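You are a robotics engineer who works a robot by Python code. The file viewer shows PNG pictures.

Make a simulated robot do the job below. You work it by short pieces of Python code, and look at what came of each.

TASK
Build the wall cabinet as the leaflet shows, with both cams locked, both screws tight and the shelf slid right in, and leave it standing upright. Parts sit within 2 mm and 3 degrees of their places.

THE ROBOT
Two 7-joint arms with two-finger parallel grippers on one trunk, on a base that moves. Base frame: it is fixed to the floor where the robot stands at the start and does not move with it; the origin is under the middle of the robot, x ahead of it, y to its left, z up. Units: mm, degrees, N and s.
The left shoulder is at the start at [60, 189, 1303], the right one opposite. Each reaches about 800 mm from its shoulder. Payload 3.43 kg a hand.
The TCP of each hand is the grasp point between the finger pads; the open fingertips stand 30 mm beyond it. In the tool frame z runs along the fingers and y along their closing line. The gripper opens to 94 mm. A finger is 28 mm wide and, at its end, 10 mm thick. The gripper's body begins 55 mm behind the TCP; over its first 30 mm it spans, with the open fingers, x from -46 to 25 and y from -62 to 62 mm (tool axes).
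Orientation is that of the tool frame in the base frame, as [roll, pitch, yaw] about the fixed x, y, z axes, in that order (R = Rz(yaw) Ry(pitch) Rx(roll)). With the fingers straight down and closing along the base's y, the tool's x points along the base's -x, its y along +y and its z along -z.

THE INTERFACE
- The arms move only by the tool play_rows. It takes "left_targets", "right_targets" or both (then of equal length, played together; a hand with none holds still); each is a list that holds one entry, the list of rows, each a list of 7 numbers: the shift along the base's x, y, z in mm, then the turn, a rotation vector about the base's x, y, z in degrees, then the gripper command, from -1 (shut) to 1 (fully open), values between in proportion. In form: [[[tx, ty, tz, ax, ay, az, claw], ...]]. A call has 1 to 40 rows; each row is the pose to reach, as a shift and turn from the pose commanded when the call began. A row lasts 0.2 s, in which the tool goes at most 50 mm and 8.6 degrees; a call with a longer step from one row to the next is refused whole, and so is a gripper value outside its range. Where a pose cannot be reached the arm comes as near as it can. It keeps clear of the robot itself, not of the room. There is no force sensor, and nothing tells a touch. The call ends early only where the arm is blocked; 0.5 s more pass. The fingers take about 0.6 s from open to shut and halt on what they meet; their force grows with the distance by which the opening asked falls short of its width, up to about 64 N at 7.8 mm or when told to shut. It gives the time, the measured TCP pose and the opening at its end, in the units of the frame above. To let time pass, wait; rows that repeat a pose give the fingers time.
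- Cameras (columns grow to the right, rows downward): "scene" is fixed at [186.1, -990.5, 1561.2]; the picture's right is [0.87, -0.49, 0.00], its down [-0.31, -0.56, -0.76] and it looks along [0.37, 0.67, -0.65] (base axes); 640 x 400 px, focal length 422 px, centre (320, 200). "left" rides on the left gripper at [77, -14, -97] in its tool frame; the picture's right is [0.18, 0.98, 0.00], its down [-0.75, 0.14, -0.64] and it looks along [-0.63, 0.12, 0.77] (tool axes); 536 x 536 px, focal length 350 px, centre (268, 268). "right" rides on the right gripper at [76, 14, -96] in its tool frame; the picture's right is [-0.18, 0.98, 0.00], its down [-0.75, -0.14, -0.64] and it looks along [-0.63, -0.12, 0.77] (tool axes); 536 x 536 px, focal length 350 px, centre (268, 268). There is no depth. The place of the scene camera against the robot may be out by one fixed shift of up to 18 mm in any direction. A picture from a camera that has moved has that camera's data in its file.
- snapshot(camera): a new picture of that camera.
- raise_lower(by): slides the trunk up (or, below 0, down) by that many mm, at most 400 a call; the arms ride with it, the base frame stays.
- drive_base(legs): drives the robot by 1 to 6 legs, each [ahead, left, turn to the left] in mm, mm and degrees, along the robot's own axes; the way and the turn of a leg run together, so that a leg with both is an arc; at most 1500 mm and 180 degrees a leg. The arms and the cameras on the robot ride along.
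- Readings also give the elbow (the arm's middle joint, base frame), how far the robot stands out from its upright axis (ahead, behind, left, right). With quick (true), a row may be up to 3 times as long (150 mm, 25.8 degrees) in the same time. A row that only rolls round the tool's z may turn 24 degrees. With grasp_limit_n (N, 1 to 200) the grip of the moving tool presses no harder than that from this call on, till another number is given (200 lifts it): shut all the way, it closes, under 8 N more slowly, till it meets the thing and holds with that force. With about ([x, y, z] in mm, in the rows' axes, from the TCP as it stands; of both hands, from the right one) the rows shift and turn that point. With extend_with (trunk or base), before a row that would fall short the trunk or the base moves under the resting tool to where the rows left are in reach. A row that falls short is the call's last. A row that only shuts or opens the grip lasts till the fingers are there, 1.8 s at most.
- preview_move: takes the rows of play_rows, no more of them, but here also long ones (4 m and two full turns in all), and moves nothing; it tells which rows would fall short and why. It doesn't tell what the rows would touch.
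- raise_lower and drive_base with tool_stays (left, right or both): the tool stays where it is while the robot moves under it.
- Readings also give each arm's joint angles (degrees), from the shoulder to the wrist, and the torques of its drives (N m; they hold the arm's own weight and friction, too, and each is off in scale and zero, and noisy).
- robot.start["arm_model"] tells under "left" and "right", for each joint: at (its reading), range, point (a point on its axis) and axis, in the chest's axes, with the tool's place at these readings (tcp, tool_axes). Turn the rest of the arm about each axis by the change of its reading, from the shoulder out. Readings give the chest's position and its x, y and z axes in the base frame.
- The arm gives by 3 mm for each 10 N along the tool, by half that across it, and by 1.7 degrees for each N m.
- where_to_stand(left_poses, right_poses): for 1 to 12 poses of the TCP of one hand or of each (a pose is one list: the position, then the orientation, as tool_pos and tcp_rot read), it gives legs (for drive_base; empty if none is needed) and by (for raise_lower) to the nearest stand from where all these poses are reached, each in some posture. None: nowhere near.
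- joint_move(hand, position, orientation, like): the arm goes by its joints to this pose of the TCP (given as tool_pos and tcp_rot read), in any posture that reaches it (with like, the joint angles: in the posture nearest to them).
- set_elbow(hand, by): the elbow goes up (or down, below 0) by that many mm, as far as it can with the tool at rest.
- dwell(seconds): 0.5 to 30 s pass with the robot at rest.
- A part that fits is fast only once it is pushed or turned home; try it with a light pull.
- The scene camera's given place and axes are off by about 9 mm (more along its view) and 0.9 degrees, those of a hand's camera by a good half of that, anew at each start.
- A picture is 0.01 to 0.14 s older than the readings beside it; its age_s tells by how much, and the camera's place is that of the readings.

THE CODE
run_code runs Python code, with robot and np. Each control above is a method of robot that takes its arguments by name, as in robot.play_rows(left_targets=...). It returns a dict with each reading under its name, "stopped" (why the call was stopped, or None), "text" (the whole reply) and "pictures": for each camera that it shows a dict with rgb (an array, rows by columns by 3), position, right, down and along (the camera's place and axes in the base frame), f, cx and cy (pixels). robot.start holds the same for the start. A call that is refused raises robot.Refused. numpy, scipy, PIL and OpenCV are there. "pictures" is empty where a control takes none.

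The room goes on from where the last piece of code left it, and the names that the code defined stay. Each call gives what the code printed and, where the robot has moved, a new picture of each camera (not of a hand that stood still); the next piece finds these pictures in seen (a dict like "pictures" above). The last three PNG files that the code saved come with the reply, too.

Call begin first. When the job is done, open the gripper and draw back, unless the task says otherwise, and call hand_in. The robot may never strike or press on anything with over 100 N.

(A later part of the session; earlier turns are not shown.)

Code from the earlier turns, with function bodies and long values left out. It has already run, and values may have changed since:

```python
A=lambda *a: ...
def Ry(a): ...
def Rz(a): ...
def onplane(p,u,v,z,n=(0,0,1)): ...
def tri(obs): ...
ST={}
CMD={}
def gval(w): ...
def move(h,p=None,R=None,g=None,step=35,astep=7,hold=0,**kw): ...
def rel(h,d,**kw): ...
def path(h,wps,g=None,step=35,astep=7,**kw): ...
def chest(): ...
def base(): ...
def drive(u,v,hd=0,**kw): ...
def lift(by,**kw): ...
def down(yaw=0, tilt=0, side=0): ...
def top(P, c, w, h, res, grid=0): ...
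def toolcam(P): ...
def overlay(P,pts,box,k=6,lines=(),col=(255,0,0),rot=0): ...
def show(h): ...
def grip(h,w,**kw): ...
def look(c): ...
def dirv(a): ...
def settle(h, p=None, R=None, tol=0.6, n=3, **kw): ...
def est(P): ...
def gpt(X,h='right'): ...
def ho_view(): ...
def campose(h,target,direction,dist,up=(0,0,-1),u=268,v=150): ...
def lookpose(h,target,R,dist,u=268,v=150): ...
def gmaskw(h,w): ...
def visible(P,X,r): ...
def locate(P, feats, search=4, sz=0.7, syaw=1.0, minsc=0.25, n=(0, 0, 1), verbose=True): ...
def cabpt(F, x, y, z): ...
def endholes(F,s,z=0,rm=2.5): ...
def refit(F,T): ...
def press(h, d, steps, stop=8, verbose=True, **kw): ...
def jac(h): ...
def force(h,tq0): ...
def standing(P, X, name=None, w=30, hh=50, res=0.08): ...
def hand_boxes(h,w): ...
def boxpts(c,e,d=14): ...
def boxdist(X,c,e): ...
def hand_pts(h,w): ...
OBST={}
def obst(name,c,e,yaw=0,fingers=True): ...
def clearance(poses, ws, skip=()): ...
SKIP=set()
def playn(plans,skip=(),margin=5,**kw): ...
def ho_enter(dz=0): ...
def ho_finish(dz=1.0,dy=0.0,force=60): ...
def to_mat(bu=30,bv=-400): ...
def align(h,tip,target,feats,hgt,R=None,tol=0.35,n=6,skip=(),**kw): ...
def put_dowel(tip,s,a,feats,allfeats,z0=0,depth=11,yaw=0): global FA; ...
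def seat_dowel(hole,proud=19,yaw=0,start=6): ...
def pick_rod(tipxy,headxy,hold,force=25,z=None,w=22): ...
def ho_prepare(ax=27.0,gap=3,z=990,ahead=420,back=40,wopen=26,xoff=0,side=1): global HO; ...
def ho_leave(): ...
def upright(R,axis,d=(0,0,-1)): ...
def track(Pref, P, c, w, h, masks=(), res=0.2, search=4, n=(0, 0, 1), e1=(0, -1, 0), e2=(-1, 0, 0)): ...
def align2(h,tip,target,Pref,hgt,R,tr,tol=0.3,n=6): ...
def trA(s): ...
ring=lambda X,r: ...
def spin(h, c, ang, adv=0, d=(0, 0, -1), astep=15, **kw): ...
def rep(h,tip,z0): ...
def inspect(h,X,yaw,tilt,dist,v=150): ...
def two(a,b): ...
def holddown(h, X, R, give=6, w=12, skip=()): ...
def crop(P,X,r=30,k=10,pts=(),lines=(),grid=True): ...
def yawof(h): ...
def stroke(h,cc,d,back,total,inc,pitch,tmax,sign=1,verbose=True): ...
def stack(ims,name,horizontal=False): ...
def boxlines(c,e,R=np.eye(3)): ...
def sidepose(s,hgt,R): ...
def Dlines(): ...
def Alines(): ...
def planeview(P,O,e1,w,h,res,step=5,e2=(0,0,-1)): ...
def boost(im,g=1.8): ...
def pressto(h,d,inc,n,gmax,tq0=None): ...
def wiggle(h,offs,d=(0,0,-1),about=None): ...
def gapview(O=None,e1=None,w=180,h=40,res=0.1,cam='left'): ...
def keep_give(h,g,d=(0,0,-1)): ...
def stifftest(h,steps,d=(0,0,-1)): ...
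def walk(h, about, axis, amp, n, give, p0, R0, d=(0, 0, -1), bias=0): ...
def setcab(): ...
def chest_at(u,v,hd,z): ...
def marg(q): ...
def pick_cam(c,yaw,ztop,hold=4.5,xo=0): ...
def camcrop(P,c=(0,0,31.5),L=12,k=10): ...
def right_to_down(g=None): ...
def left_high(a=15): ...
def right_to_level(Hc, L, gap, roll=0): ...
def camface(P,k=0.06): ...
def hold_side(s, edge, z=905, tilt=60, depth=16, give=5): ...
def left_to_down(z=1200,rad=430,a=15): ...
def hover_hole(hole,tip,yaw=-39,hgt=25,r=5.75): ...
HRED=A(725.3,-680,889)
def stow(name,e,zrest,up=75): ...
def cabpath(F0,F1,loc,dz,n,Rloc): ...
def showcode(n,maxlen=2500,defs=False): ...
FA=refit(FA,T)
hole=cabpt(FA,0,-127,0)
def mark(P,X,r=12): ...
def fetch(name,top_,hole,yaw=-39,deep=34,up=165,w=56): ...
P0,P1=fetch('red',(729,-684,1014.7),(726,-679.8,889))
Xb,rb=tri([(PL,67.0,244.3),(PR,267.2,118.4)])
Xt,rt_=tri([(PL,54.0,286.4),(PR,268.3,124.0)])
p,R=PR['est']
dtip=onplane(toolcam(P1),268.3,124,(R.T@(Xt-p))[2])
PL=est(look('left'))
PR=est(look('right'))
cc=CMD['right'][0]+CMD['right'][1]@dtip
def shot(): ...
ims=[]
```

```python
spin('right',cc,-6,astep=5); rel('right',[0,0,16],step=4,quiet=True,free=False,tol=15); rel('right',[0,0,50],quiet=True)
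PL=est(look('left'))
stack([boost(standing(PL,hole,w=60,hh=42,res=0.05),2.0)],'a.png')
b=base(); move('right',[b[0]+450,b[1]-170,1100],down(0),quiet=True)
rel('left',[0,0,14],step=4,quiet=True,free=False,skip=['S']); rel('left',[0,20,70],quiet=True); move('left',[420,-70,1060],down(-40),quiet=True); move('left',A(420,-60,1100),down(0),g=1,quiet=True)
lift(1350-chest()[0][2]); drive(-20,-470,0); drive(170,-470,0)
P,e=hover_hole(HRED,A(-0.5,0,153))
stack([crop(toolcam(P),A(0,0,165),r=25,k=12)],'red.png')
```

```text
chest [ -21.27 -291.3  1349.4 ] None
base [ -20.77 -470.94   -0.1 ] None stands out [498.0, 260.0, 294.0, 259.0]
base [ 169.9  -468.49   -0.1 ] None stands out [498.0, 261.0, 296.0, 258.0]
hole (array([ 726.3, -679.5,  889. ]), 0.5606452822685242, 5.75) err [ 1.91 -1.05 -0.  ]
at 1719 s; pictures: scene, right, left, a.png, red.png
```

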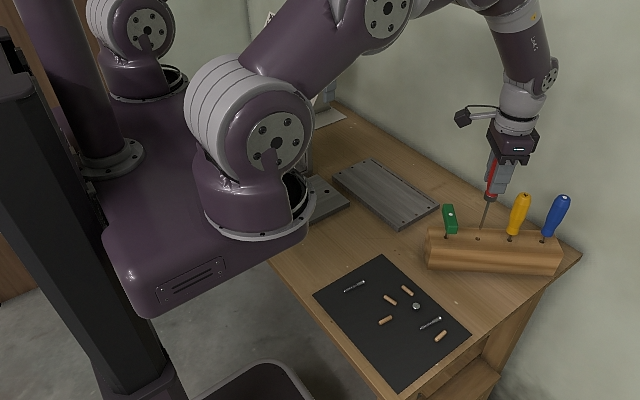

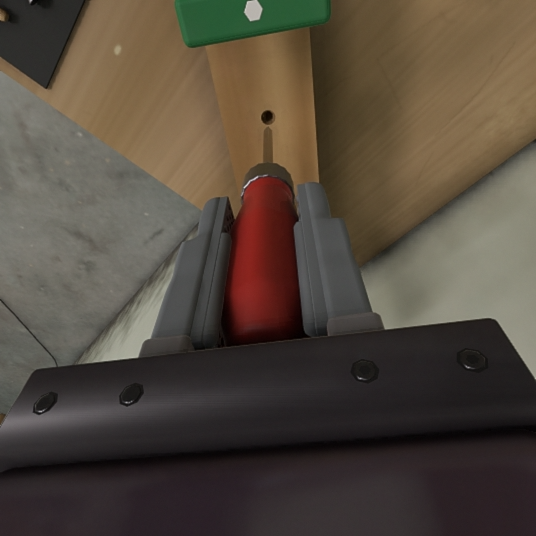

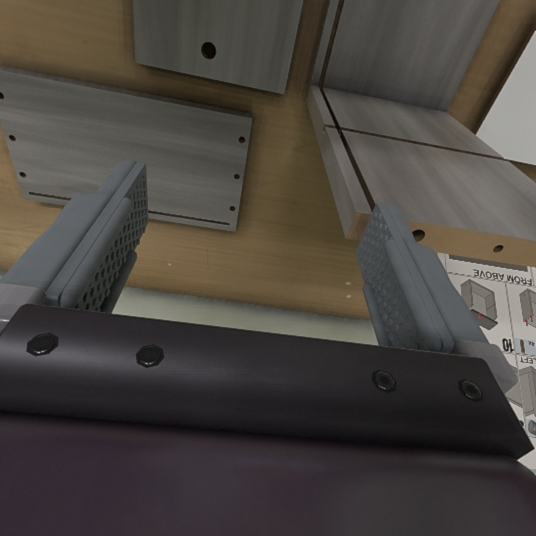

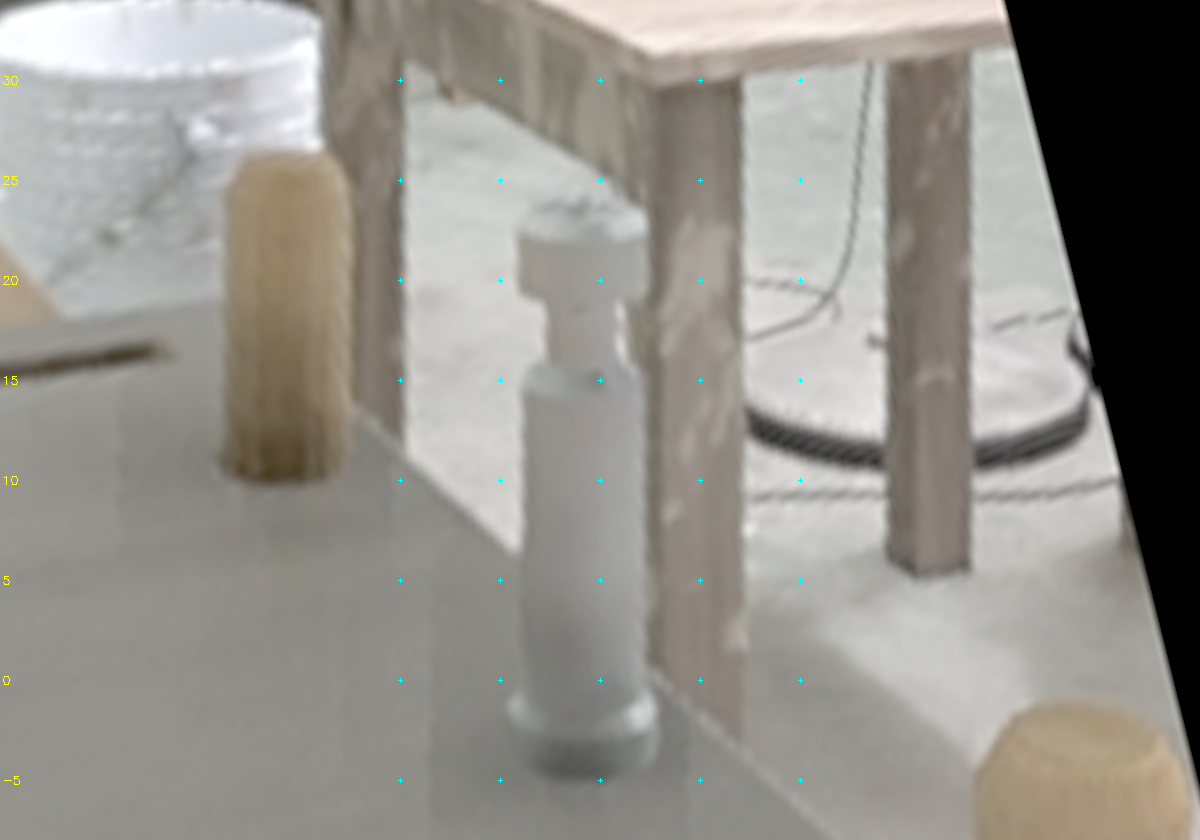

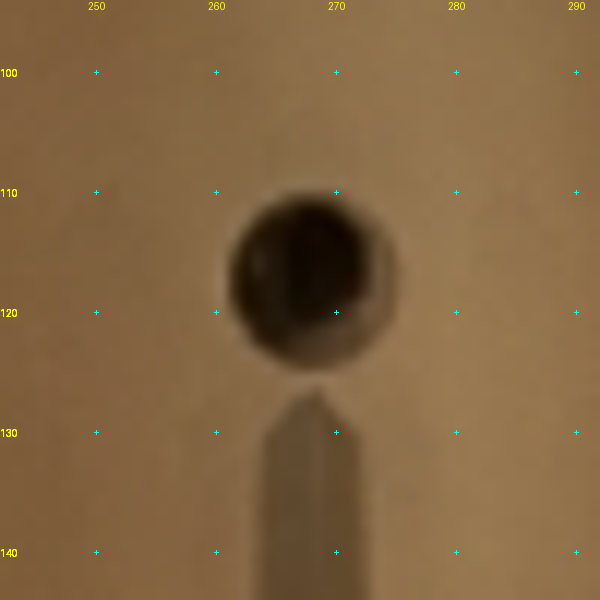

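```python
P=stow('red',e,975)
b=base(); move('right',A(b[0]+480,b[1]-189,1160),down(0),g=1.0,quiet=True)
drive(60,-470,0); drive(60,-105,0); drive(120,-105,0)
move('right',A(560,-294,1120),quiet=True); move('left',A(520,140,1120),quiet=True); lift(-110)
move('right',[610,-294,930],quiet=True); P=est(settle('right',n=1)); show('right')
stack([top(P,A(620,-291,835.8),220,140,0.25,10)],'a.png')
```

```text
cmd 20.0 real 20.4 give -0.4 lat [-0.9 -1.7  0. ] F [ 0. -0. -0.]
  cmd 32.0 real 32.1 give -0.1 lat [-0.9 -1.1  0. ] F [-0.  0.  1.]
  cmd 45.0 real 44.3 give 0.7 lat [-0.1 -0.9  0. ] F [ 0. -0. -0.]
  cmd 83.9 real 83.7 give 0.2 lat [-0.3 -1.8  0. ] F [ 1. -1.  0.]
  cmd 88.9 real 88.9 give 0.0 lat [-0.4 -0.8  0. ] F [ 0. -0. -0.]
  cmd 91.9 real 91.9 give 0.0 lat [-0.7 -1.2  0. ] F [-0. -0.  1.]
  cmd 94.9 real 91.8 give 3.1 lat [ 0.7 -0.3  0. ] F [ 1.  0. -7.]
rest z 974.9
base [  58.63 -473.48    0.1 ] None stands out [527.0, 255.0, 296.0, 254.0]
base [  60.13 -106.25    0.4 ] None stands out [527.0, 254.0, 297.0, 265.0]
base [ 120.89 -105.45    0.4 ] None stands out [528.0, 247.0, 295.0, 265.0]
chest [ 121.03 -106.78 1241.5 ] None
right t=1745.1 p [ 611.4 -293.6  929.8] rpy [ 179.9   -0.2 -179.5] w 93.5 | m-c [ 0.1  0.2 -0.2] [ 0. -0.  0.] q [ 0 45 29 78  0 27 -1]
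at 1745 s; pictures: scene, right, left, a.png
```

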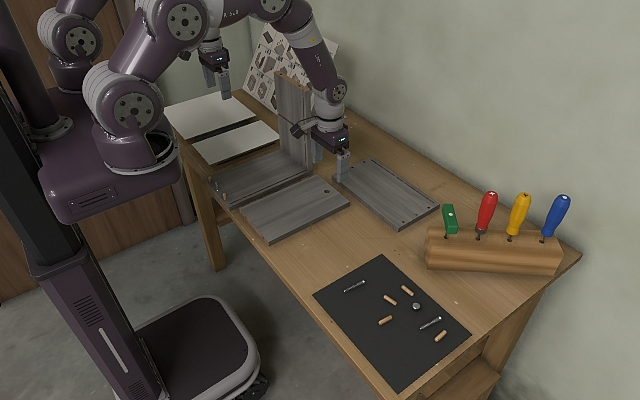

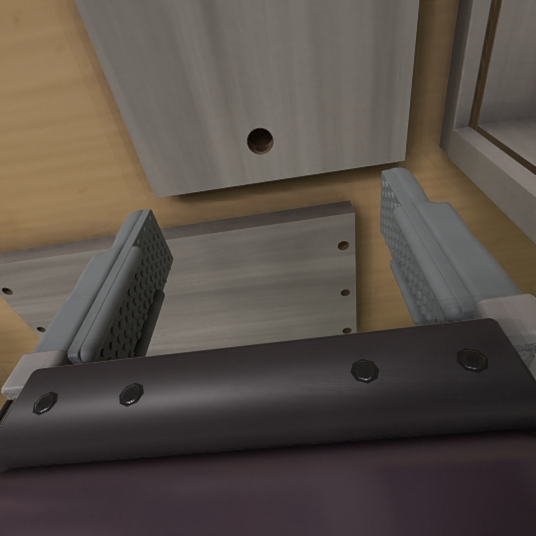

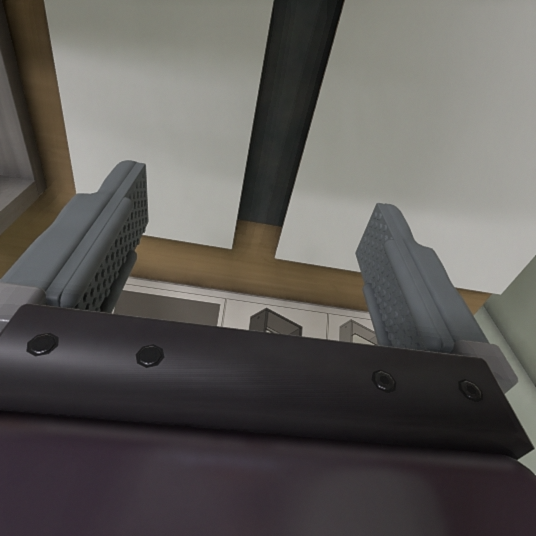

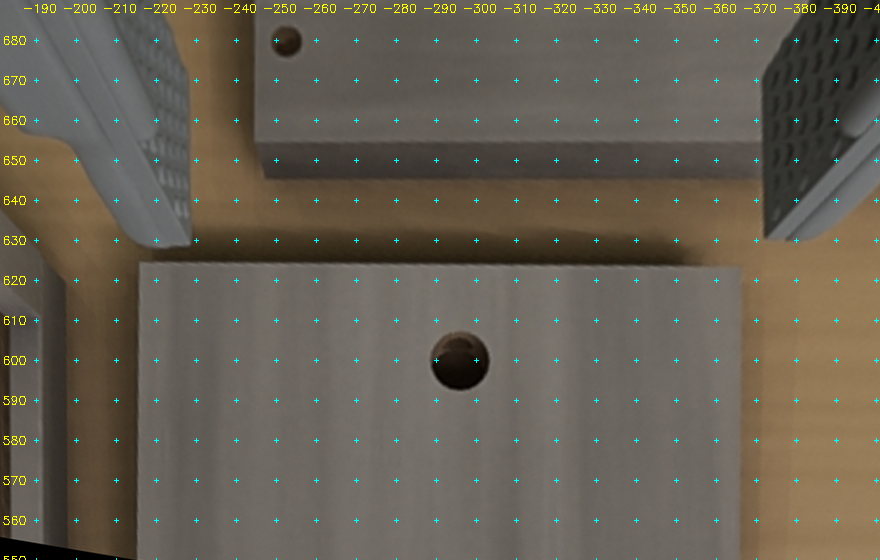

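```python
OBST.pop('C')
move('right',[560,-291,900],quiet=True); settle('right',[560,-291,870],step=12); move('right',[560,-291,861],step=4,free=False,tol=9,quiet=True)
rel('right',[-36,0,0],step=6,free=False,tol=12,quiet=True); rel('right',[2,0,10],step=5,free=False,quiet=True); rel('right',[0,0,25],quiet=True)
move('right',[622,-291,896],quiet=True); P=est(settle('right',n=1))
stack([top(P,A(610,-291,835.8),200,100,0.25,10)],'a.png')
```

```text
at 1753 s; pictures: scene, right, a.png
```

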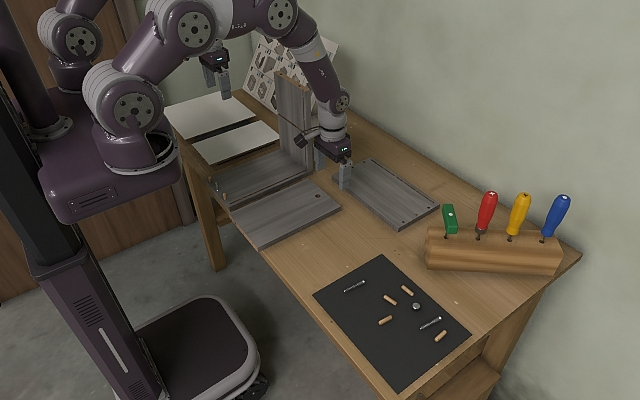

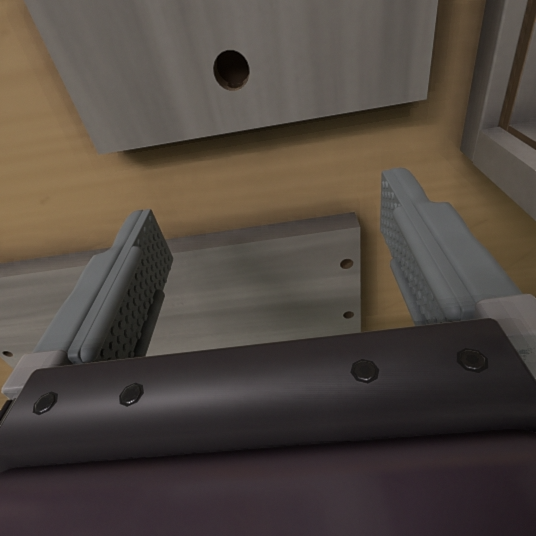

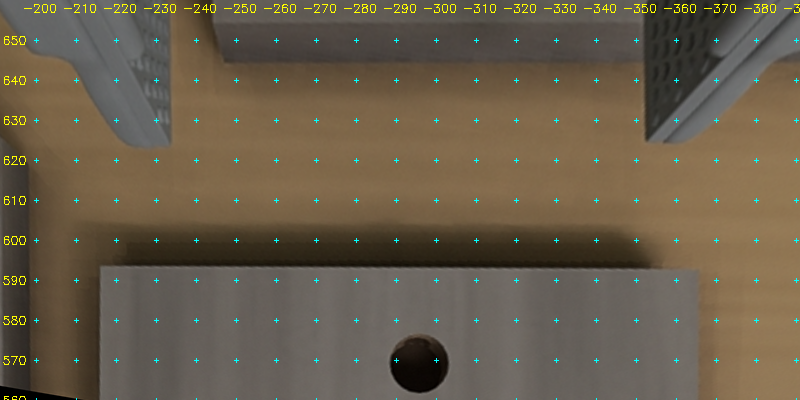

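```python
move('right',[622,-291,854],step=12,quiet=True); move('right',[543,-291,854],step=8,tol=10,free=False,quiet=True); rel('right',[6,0,0],quiet=True); rel('right',[0,0,140],quiet=True)
drive(-60,-103,0); move('right',[330,-291,1000],quiet=True); P=est(settle('right',n=1)); i1=top(P,A(350,-291,835.8),220,180,0.25,10); stack([i1],'a.png')
drive(-260,-103,0)
RH0=Ry(-90)@down(-90)
move('right',[180,-291,960],down(-90),quiet=True); show('right'); print(chest()[0])
path('right',[([200,-291,900],RH0),([225,-291,828],None)],g=gval(44)); P=est(settle('right',[235,-291,827.8],RH0)); show('right')
```

```text
base [ -64.51 -103.72    0.5 ] None stands out [476.0, 256.0, 306.0, 264.0]
base [-257.39 -102.88    0.5 ] None stands out [447.0, 256.0, 306.0, 265.0]
right t=1766.8 p [ 180.9 -290.3  960.4] rpy [-179.6    0.    89.7] w 93.6 | m-c [0.2 0.2 0.1] [ 0.   0.1 -0.1] q [ 0 32 35 92  0 22 90]
[-256.2  -103.02 1240.4 ]
right t=1770.3 p [ 224.2 -292.8  828. ] rpy [89.2  0.2 89.8] w 44.7 | m-c [-0.8 -1.8  0. ] [-0.2 -0.8 -0.2] q [  0  85  67  33   0 -96  90]
right t=1771.6 p [ 235.3 -290.5  827.5] rpy [90.3 -0.1 89.9] w 44.7 | m-c [ 0.2  0.3 -0.2] [ 0.1  0.2 -0.1] q [  0  84  66  34   0 -93  90]
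at 1772 s; pictures: scene, right, left, a.png
```

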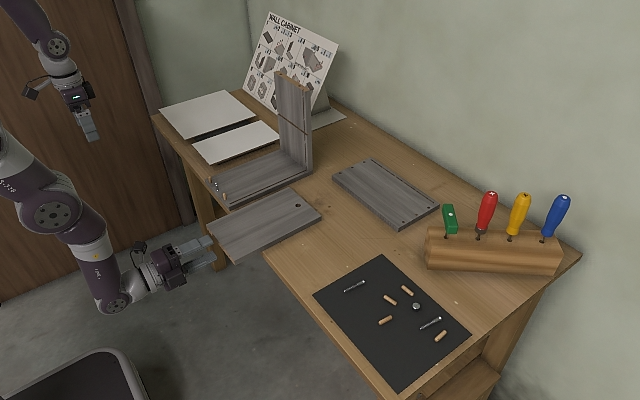

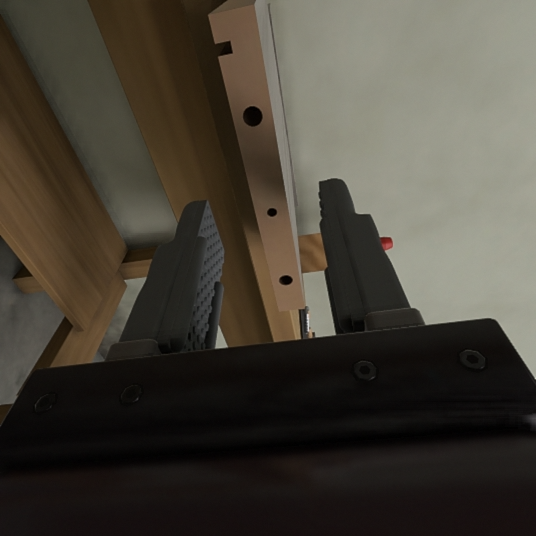

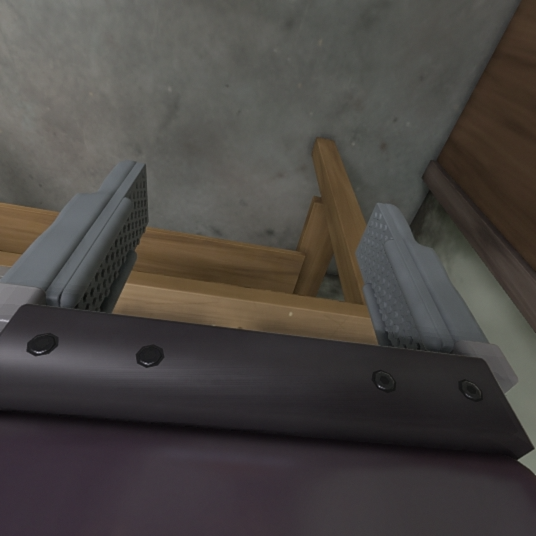

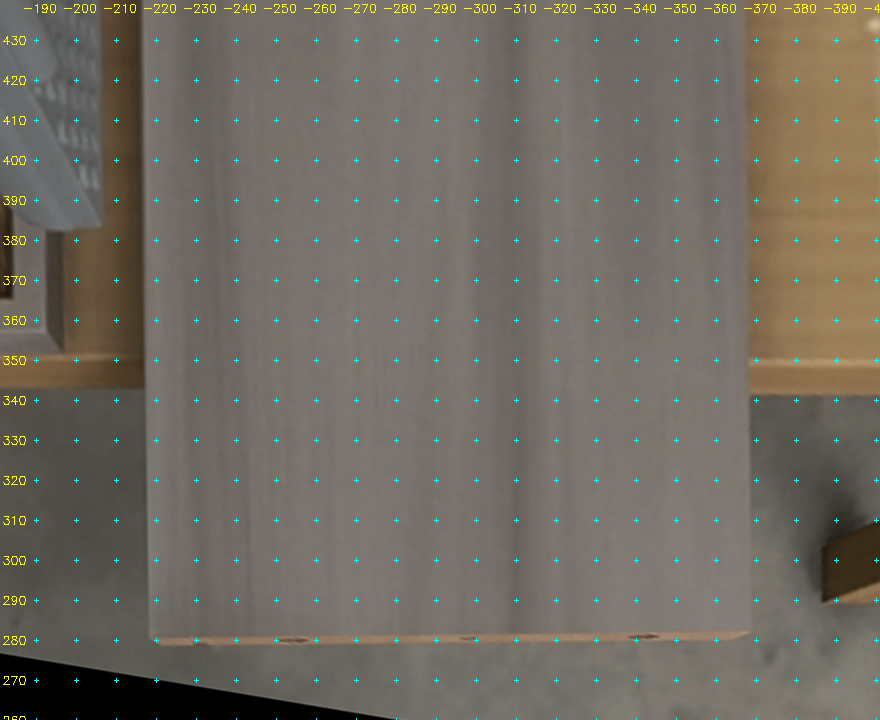

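```python
yC=0.68; eb=A(280.7,-218.3,827.8)
hs=[(eb-dirv(90+yC)*d,r) for d,r in ((35,4),(80,2.5),(125,4))]
T=locate(P,hs,n=(1,0,0),sz=1.5); Ce=T(eb-dirv(90+yC)*75); print(Ce)
RC=Rz(yC)@RH0; pg=A(Ce[0],Ce[1],827.9)+dirv(yC)*31
move('right',pg-dirv(yC)*50,RC,quiet=True,step=15); move('right',pg-dirv(yC)*7,step=15,quiet=True); Pg0=est(settle('right',pg,RC,step=5))
print(grip('right',0,grasp_limit_n=200)); Pg1=est(look('right')); show('right')
rel('right',[0,0,30],step=6,free=False,quiet=True); Pg2=est(look('right'))
p,R=Pg0['est']; Cloc=R.T@(A(Ce[0],Ce[1],827.9)+dirv(yC)*125-p); print('panel centre in tool',Cloc)
stack([overlay(toolcam(P),[],(180,0,330,300),4,boxlines(Cloc,(75,8,125))) for P in (Pg0,Pg1,Pg2)],'a.png',True)
```

```text
locate n=3 shift [-0.76  1.25  0.47] yaw -0.07 res px 0.22 sc [1.54, 1.47, 1.12]
[ 280.83 -292.04  828.27]
19.9
right t=1774.6 p [ 310.8 -293.4  827.5] rpy [90.2  0.  90.7] w 19.9 | m-c [-0.8 -1.9  0.1] [0.1 0.2 0. ] q [  1  90  53  28  -1 -81  90]
panel centre in tool [-0.65  0.65 95.18]
at 1776 s; pictures: scene, right, a.png
```

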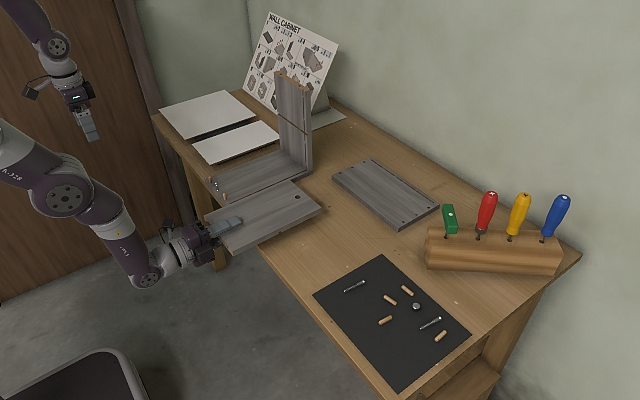

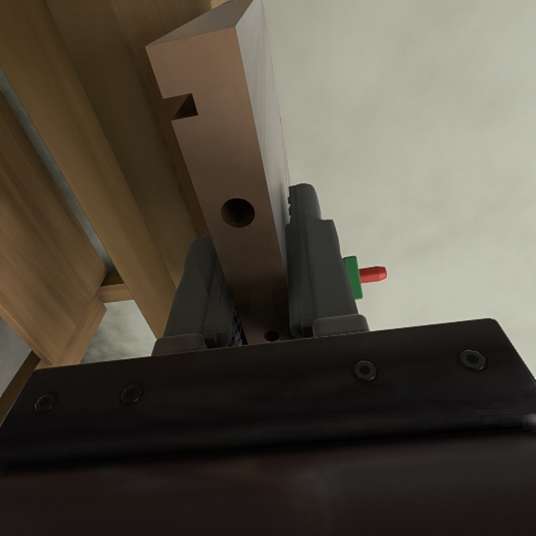

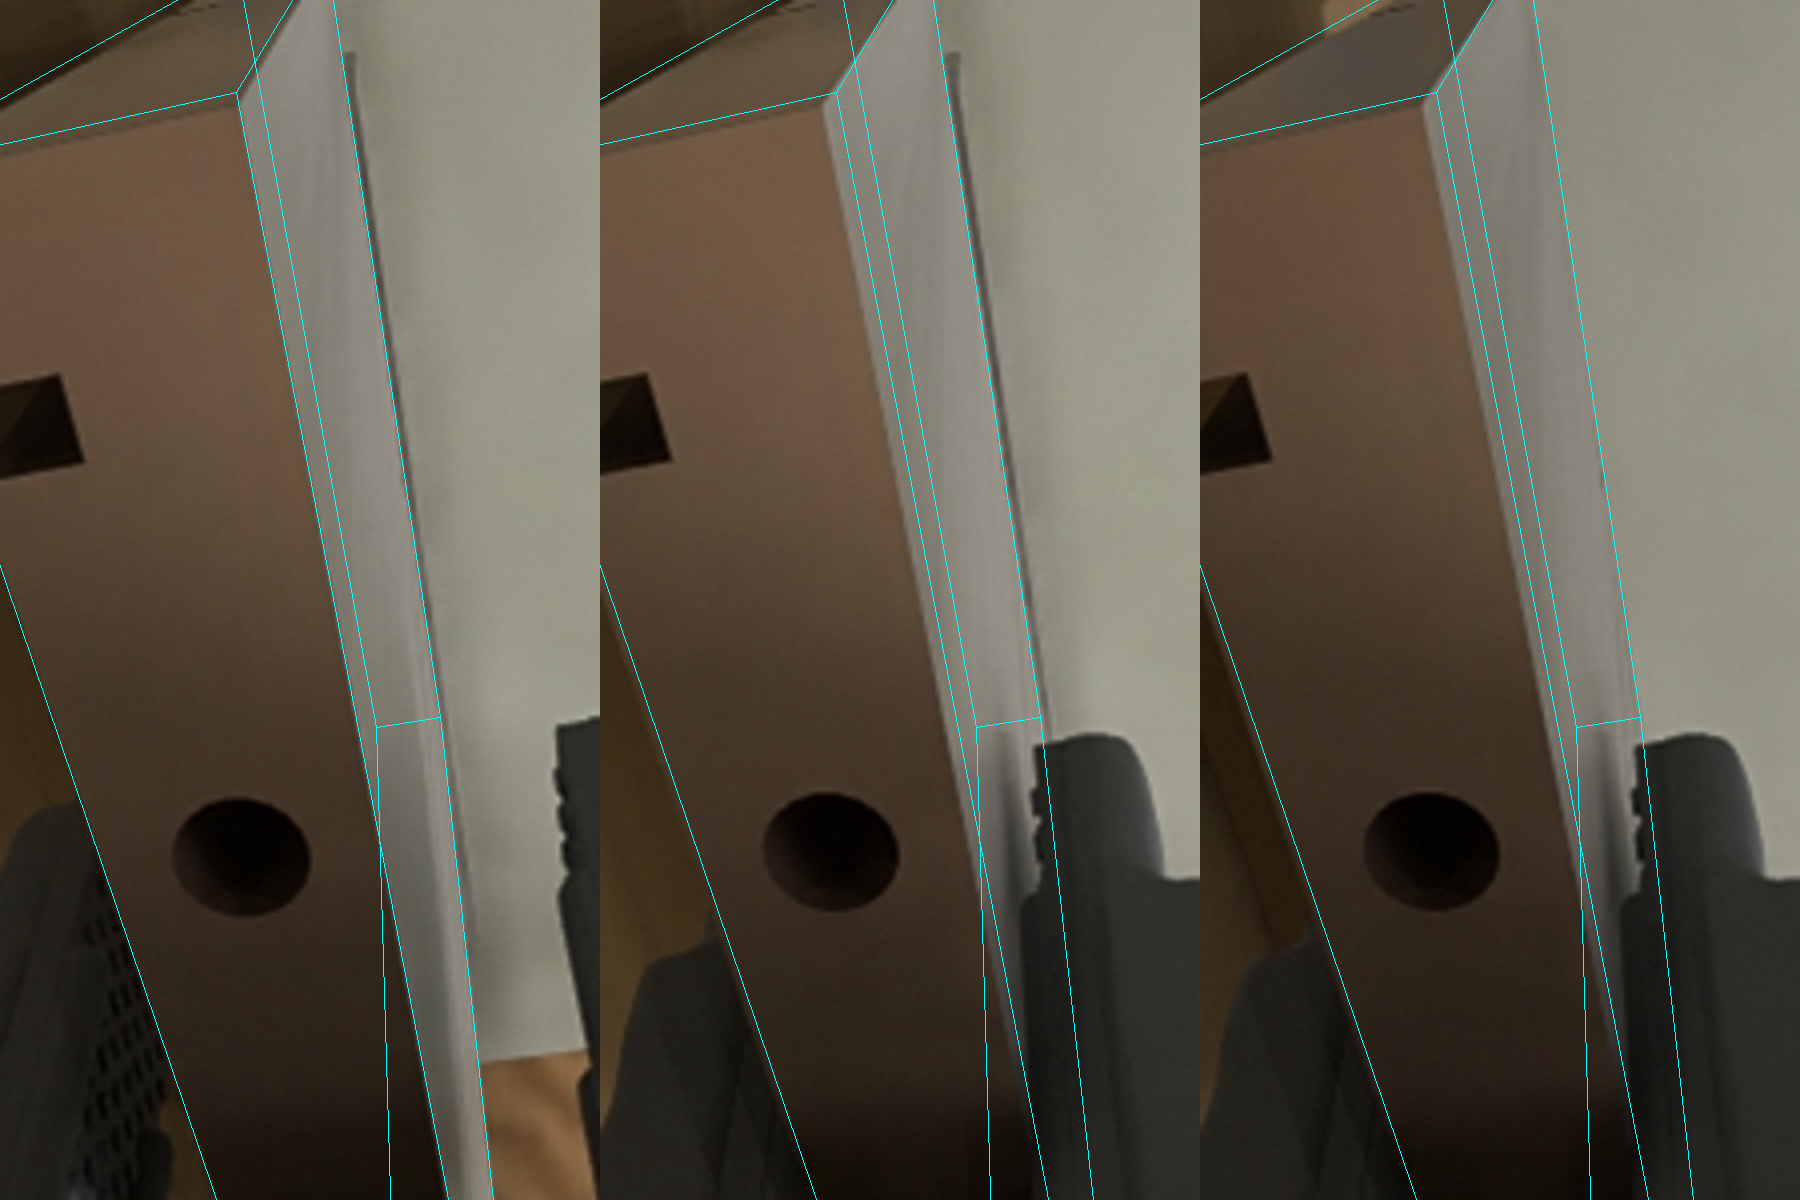

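```python
Cloc=A(-0.9,0,95.2); Chole=A(-5.9,0,220.2)
rel('right',[0,0,80],step=15,quiet=True); lift(110); drive(-100,-103,0)
print(ST['right_joint angles'],CMD['right'][0])
b=base(); S=A(b[0],b[1],0)+Rz(b[2])@A(60,-189,0); hd=b[2]
move('right',S+dirv(hd)*460+A(0,0,1090),Rz(hd)@RH0,quiet=True,step=20)
move('right',S+dirv(hd)*430+A(0,0,1140),down(hd-90),astep=5,step=20,quiet=True); show('right')
move('right',None,down(0),astep=6,quiet=True); move('right',None,down(90),astep=6,quiet=True); show('right')
P=look('right'); stack([overlay(toolcam(P),[],(180,0,330,300),3,boxlines(Cloc,(75,8,125)))],'a.png')
```

```text
chest [-253.05 -102.81 1351.7 ] None
base [-102.1  -101.26    0.4 ] None stands out [597.0, 254.0, 305.0, 264.0]
[0.9, 56.4, 71.4, 46.1, -1.1, -83.9, 90.1] [ 468.88 -291.39 1048.8 ]
right t=1787.3 p [ 389.9 -288.  1139.9] rpy [179.5  -0.3  90.1] w 20.3 | m-c [ 0.2 -0.3 -0. ] [ 0.1 -0.1 -0.1] q [ 0 26 36 80  1 38 90]
right t=1794.1 p [ 387.5 -288.4 1141.2] rpy [-179.3   -0.2  -89.9] w 20.3 | m-c [-0.3 -0.3 -0. ] [-0.1 -0.2  0. ] q [  0  26  35  80   0  37 -89]
at 1794 s; pictures: scene, right, left, a.png
```

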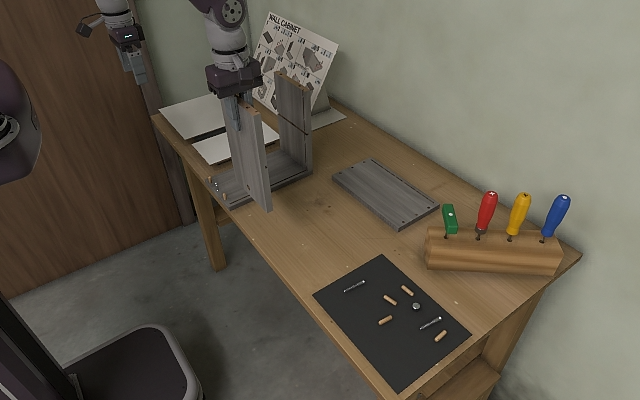

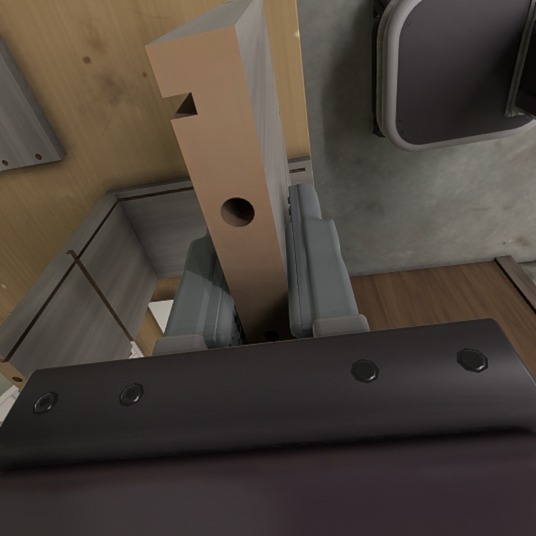

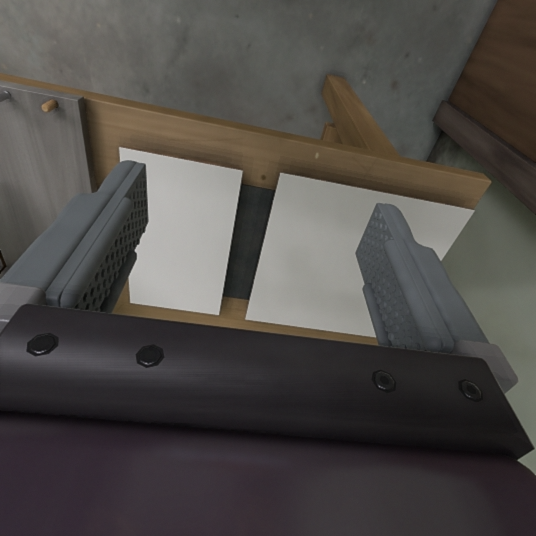

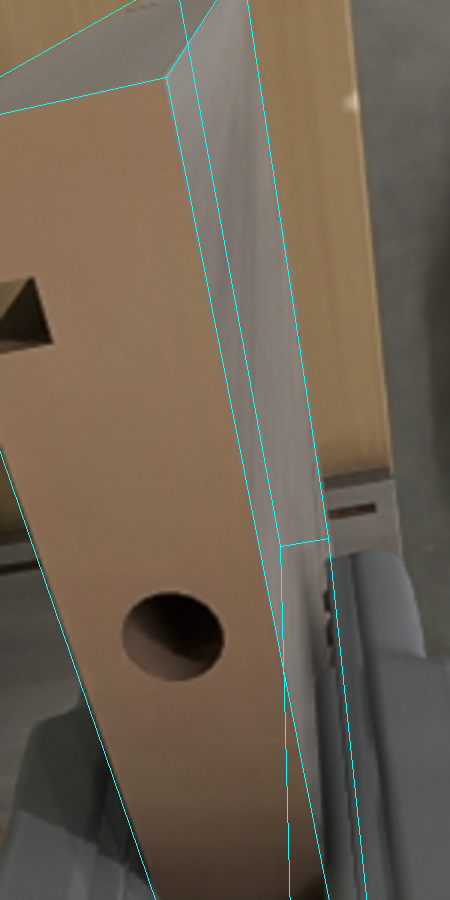

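```python
PRs=est(look('right'))
b=base(); hd=b[2]; SL=A(b[0],b[1],0)+Rz(hd)@A(60,189,0)
move('left',SL+dirv(hd+5)*380+A(0,0,1080),down(hd+5,0),quiet=True)
move('left',SL+dirv(hd+5)*470+A(0,0,1020),down(hd+5,50),quiet=True); show('left')
move('left',A(440,40,1010),down(-70,25),quiet=True); P=est(settle('left',n=1)); show('left')
stack([top(P,cabpt(FA,5,0,0),200,320,0.25,20)],'A.png')
```

```text
left t=1797.3 p [ 423.8  132.1 1021.2] rpy [ 180.    49.9 -174.5] w 93.7 | m-c [-0.2 -0.1  0.4] [-0.  0.  0.] q [  6  67   6 114   0 -57   0]
left t=1800.3 p [ 440.8   40.4 1007.8] rpy [-179.8   24.9  110.2] w 93.7 | m-c [ 0.   0.1 -0.3] [-0.  0.  0.] q [   4   75  -10   92 -122  -29   53]
at 1800 s; pictures: scene, left, A.png
```

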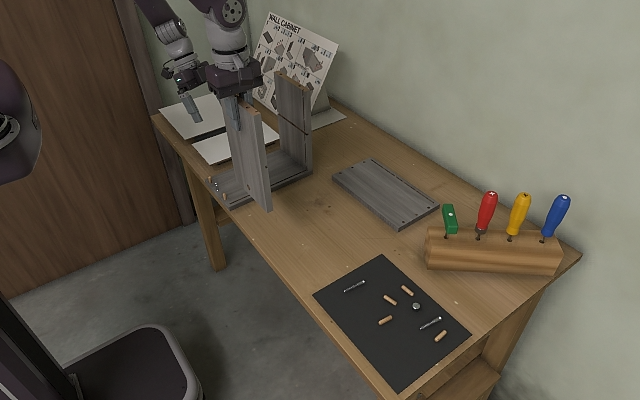

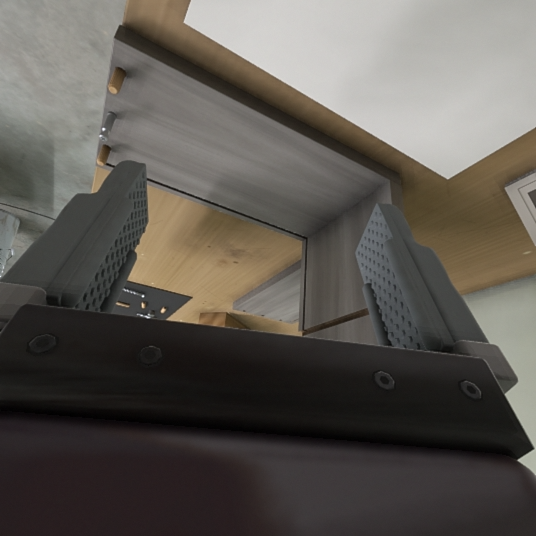

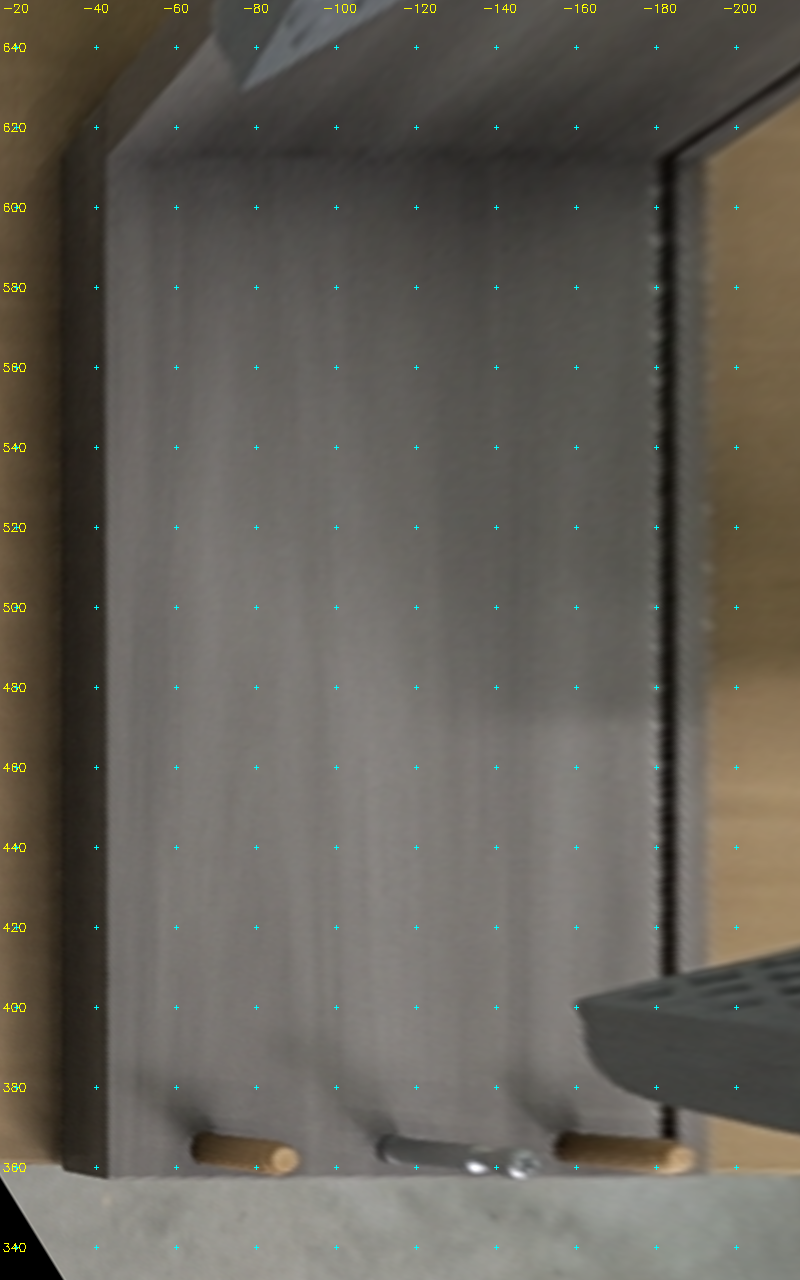

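```python
FA=A(492.6,-112.6,-89.9); setcab()
move('left',A(380,110,1000),down(-60,40),quiet=True)
move('right',A(330,-280,1140),quiet=True)
drive(-20,-80,0)
RC_=down(FA[2]+180)
def cpose(hgt): return cabpt(FA,0,-127,hgt)-RC_@Chole
move('right',cpose(80),RC_,step=20,quiet=True); settle('right',cpose(35),RC_,step=10); show('right')
obst('side2',cabpt(FA,5,-127,160),(75,8,125),FA[2]); SKIP.add('right:side2')
Rw=down(-90,48); pw=lookpose('left',A(358,-42,850),Rw,215,v=215); print(pw)
move('left',pw+A(0,10,50),Rw,quiet=True); settle('left',pw,Rw); show('left')
PL=est(look('left'))
stack([boost(planeview(PL,cabpt(FA,-70,-127,20),A(-1,0,0),50,90,0.1))],'a.png')
```

```text
base [-15.43 -80.21   0.5 ] None stands out [546.0, 259.0, 385.0, 283.0]
right t=1808.7 p [ 365.7 -118.1 1090.7] rpy [179.9  -0.2 -90.1] w 20.3 | m-c [ 0.   0.4 -0.2] [-0.1  0.1 -0.1] q [-25  22  44  92   0  23 -64]
[348.9   40.38 881.11]
CLEARANCE row 1 2.6 left finger - S
Traceback (most recent call last):
  File "code197", line 11, in <module>
    move('left',pw+A(0,10,50),Rw,quiet=True); settle('left',pw,Rw); show('left')
                                              ~~~~~~^^^^^^^^^^^^^^
  File "code53", line 7, in settle
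    move(h,p,R,quiet=True,free=False,**kw); P=snap(h); MEAS[h]=toolof(P,'avg'); filt(h,60 if i==0 else 5)
    ~~~~^^^^^^^^^^^^^^^^^^^^^^^^^^^^^^^^^^
Stop: clearance
at 1810 s; pictures: scene, right, left
```

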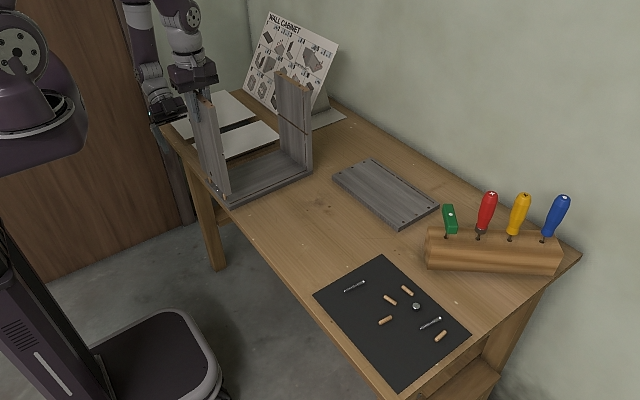

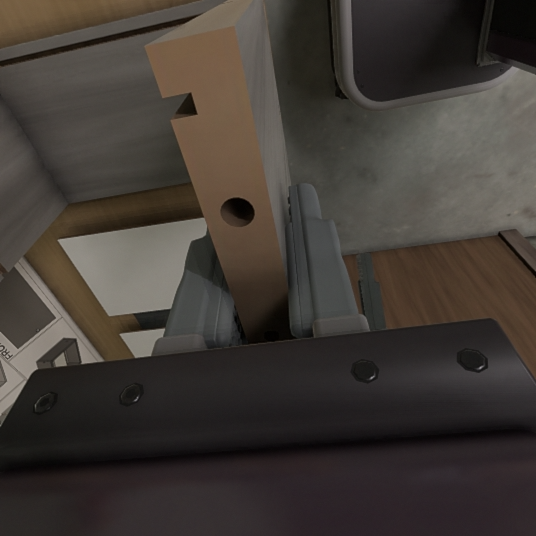

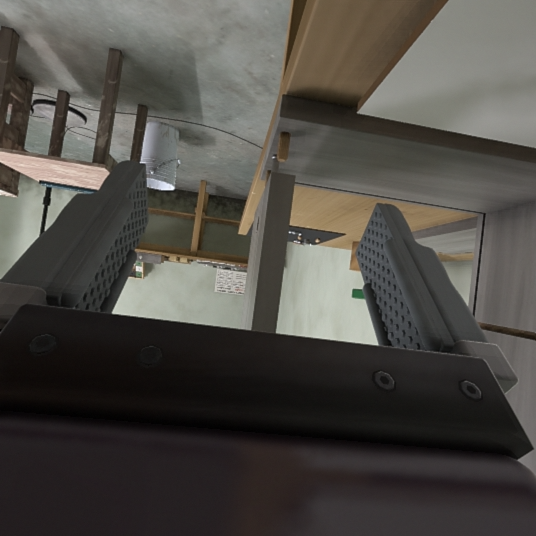

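```python
PL=est(settle('left',pw+A(0,0,14),Rw,n=1))
i1=boost(planeview(PL,cabpt(FA,-70,-127,20),A(-1,0,0),44,84,0.1))
Rw2=down(-40,55); pw2=lookpose('left',A(357,-115,852),Rw2,240,v=215); print(pw2)
path('left',[(A(290,30,915),down(-65,52)),(pw2,Rw2)],quiet=True); PL2=est(settle('left',pw2,Rw2,n=1)); show('left')
stack([i1],'a.png')
stack([boost(planeview(PL2,cabpt(FA,5,-135,20),dirv(FA[2]),180,90,0.1))],'b.png')
```

```text
[265.13 -52.73 874.51]
left t=1813.6 p [264.2 -53.1 873.4] rpy [179.4  54.8 139.5] w 93.7 | m-c [-0.3 -0.1 -0.4] [ 0.1 -0.   0. ] q [-30  98  27  99  -8 -98  -8]
at 1814 s; pictures: scene, left, a.png, b.png
```

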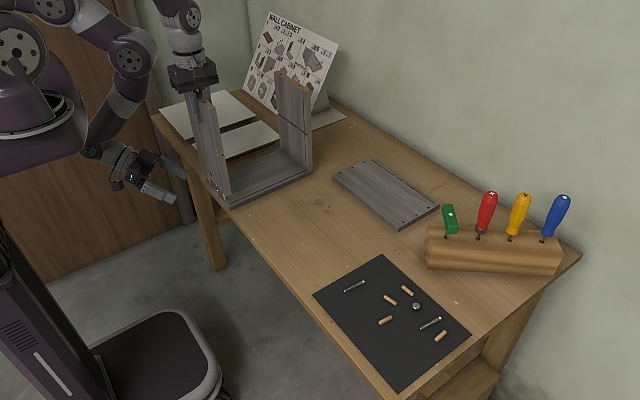

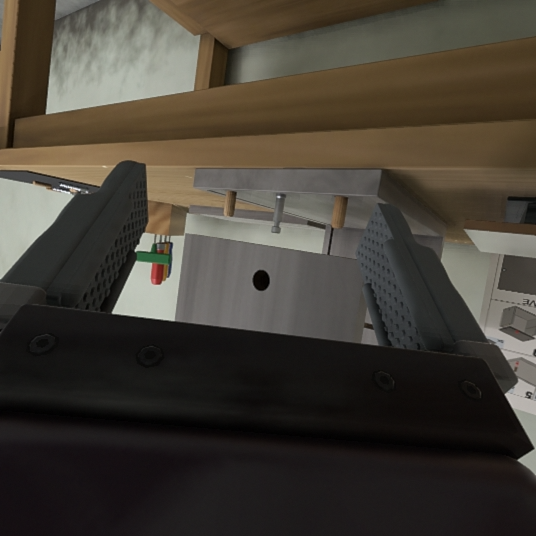

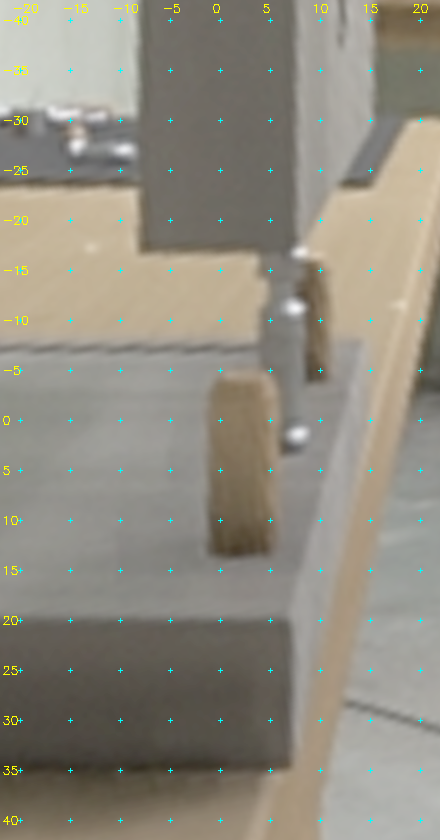

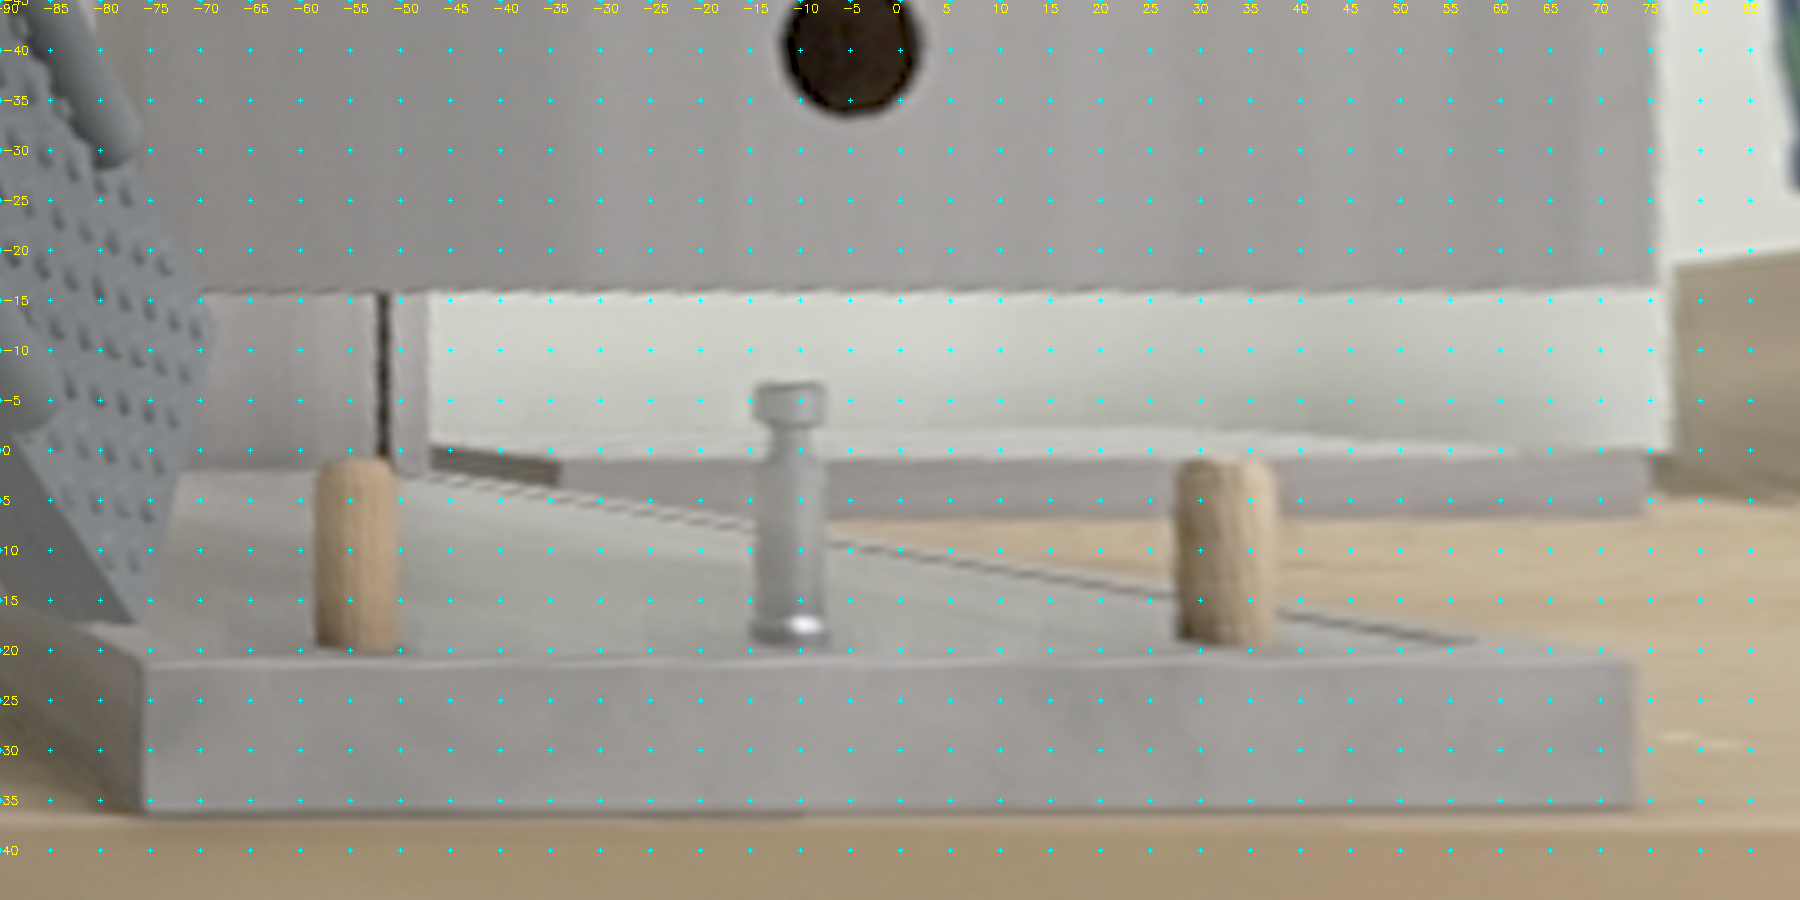

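```python
move('right',CMD['right'][0]+A(1.2,0.2,0),Rz(0.5)@CMD['right'][1],quiet=True,free=False)
log=press('right',(0,0,-1),[5,8,10,12,14,16],stop=3)
def jointview(w=180,h=70,res=0.12): return boost(planeview(est(look('left')),cabpt(FA,5,-135,20),dirv(FA[2]),w,h,res))
stack([jointview(180,90,0.1)],'b.png')
```

```text
cmd 5.0 real 5.7 give -0.7 lat [-0.9  0.5  0. ] F [-1.  0.  2.]
  cmd 8.0 real 8.0 give 0.0 lat [0.7 0.5 0. ] F [-0. -0.  2.]
  cmd 10.0 real 9.8 give 0.2 lat [-0.2 -1.   0. ] F [ 0. -0.  0.]
  cmd 12.0 real 12.5 give -0.5 lat [0.5 0.  0. ] F [-0.  0. -0.]
  cmd 14.0 real 13.2 give 0.8 lat [-0.3 -1.2  0. ] F [ 1.  0. -1.]
  cmd 16.0 real 15.7 give 0.3 lat [-0.2 -0.4  0. ] F [1. 0. 1.]
at 1819 s; pictures: scene, right, b.png
```

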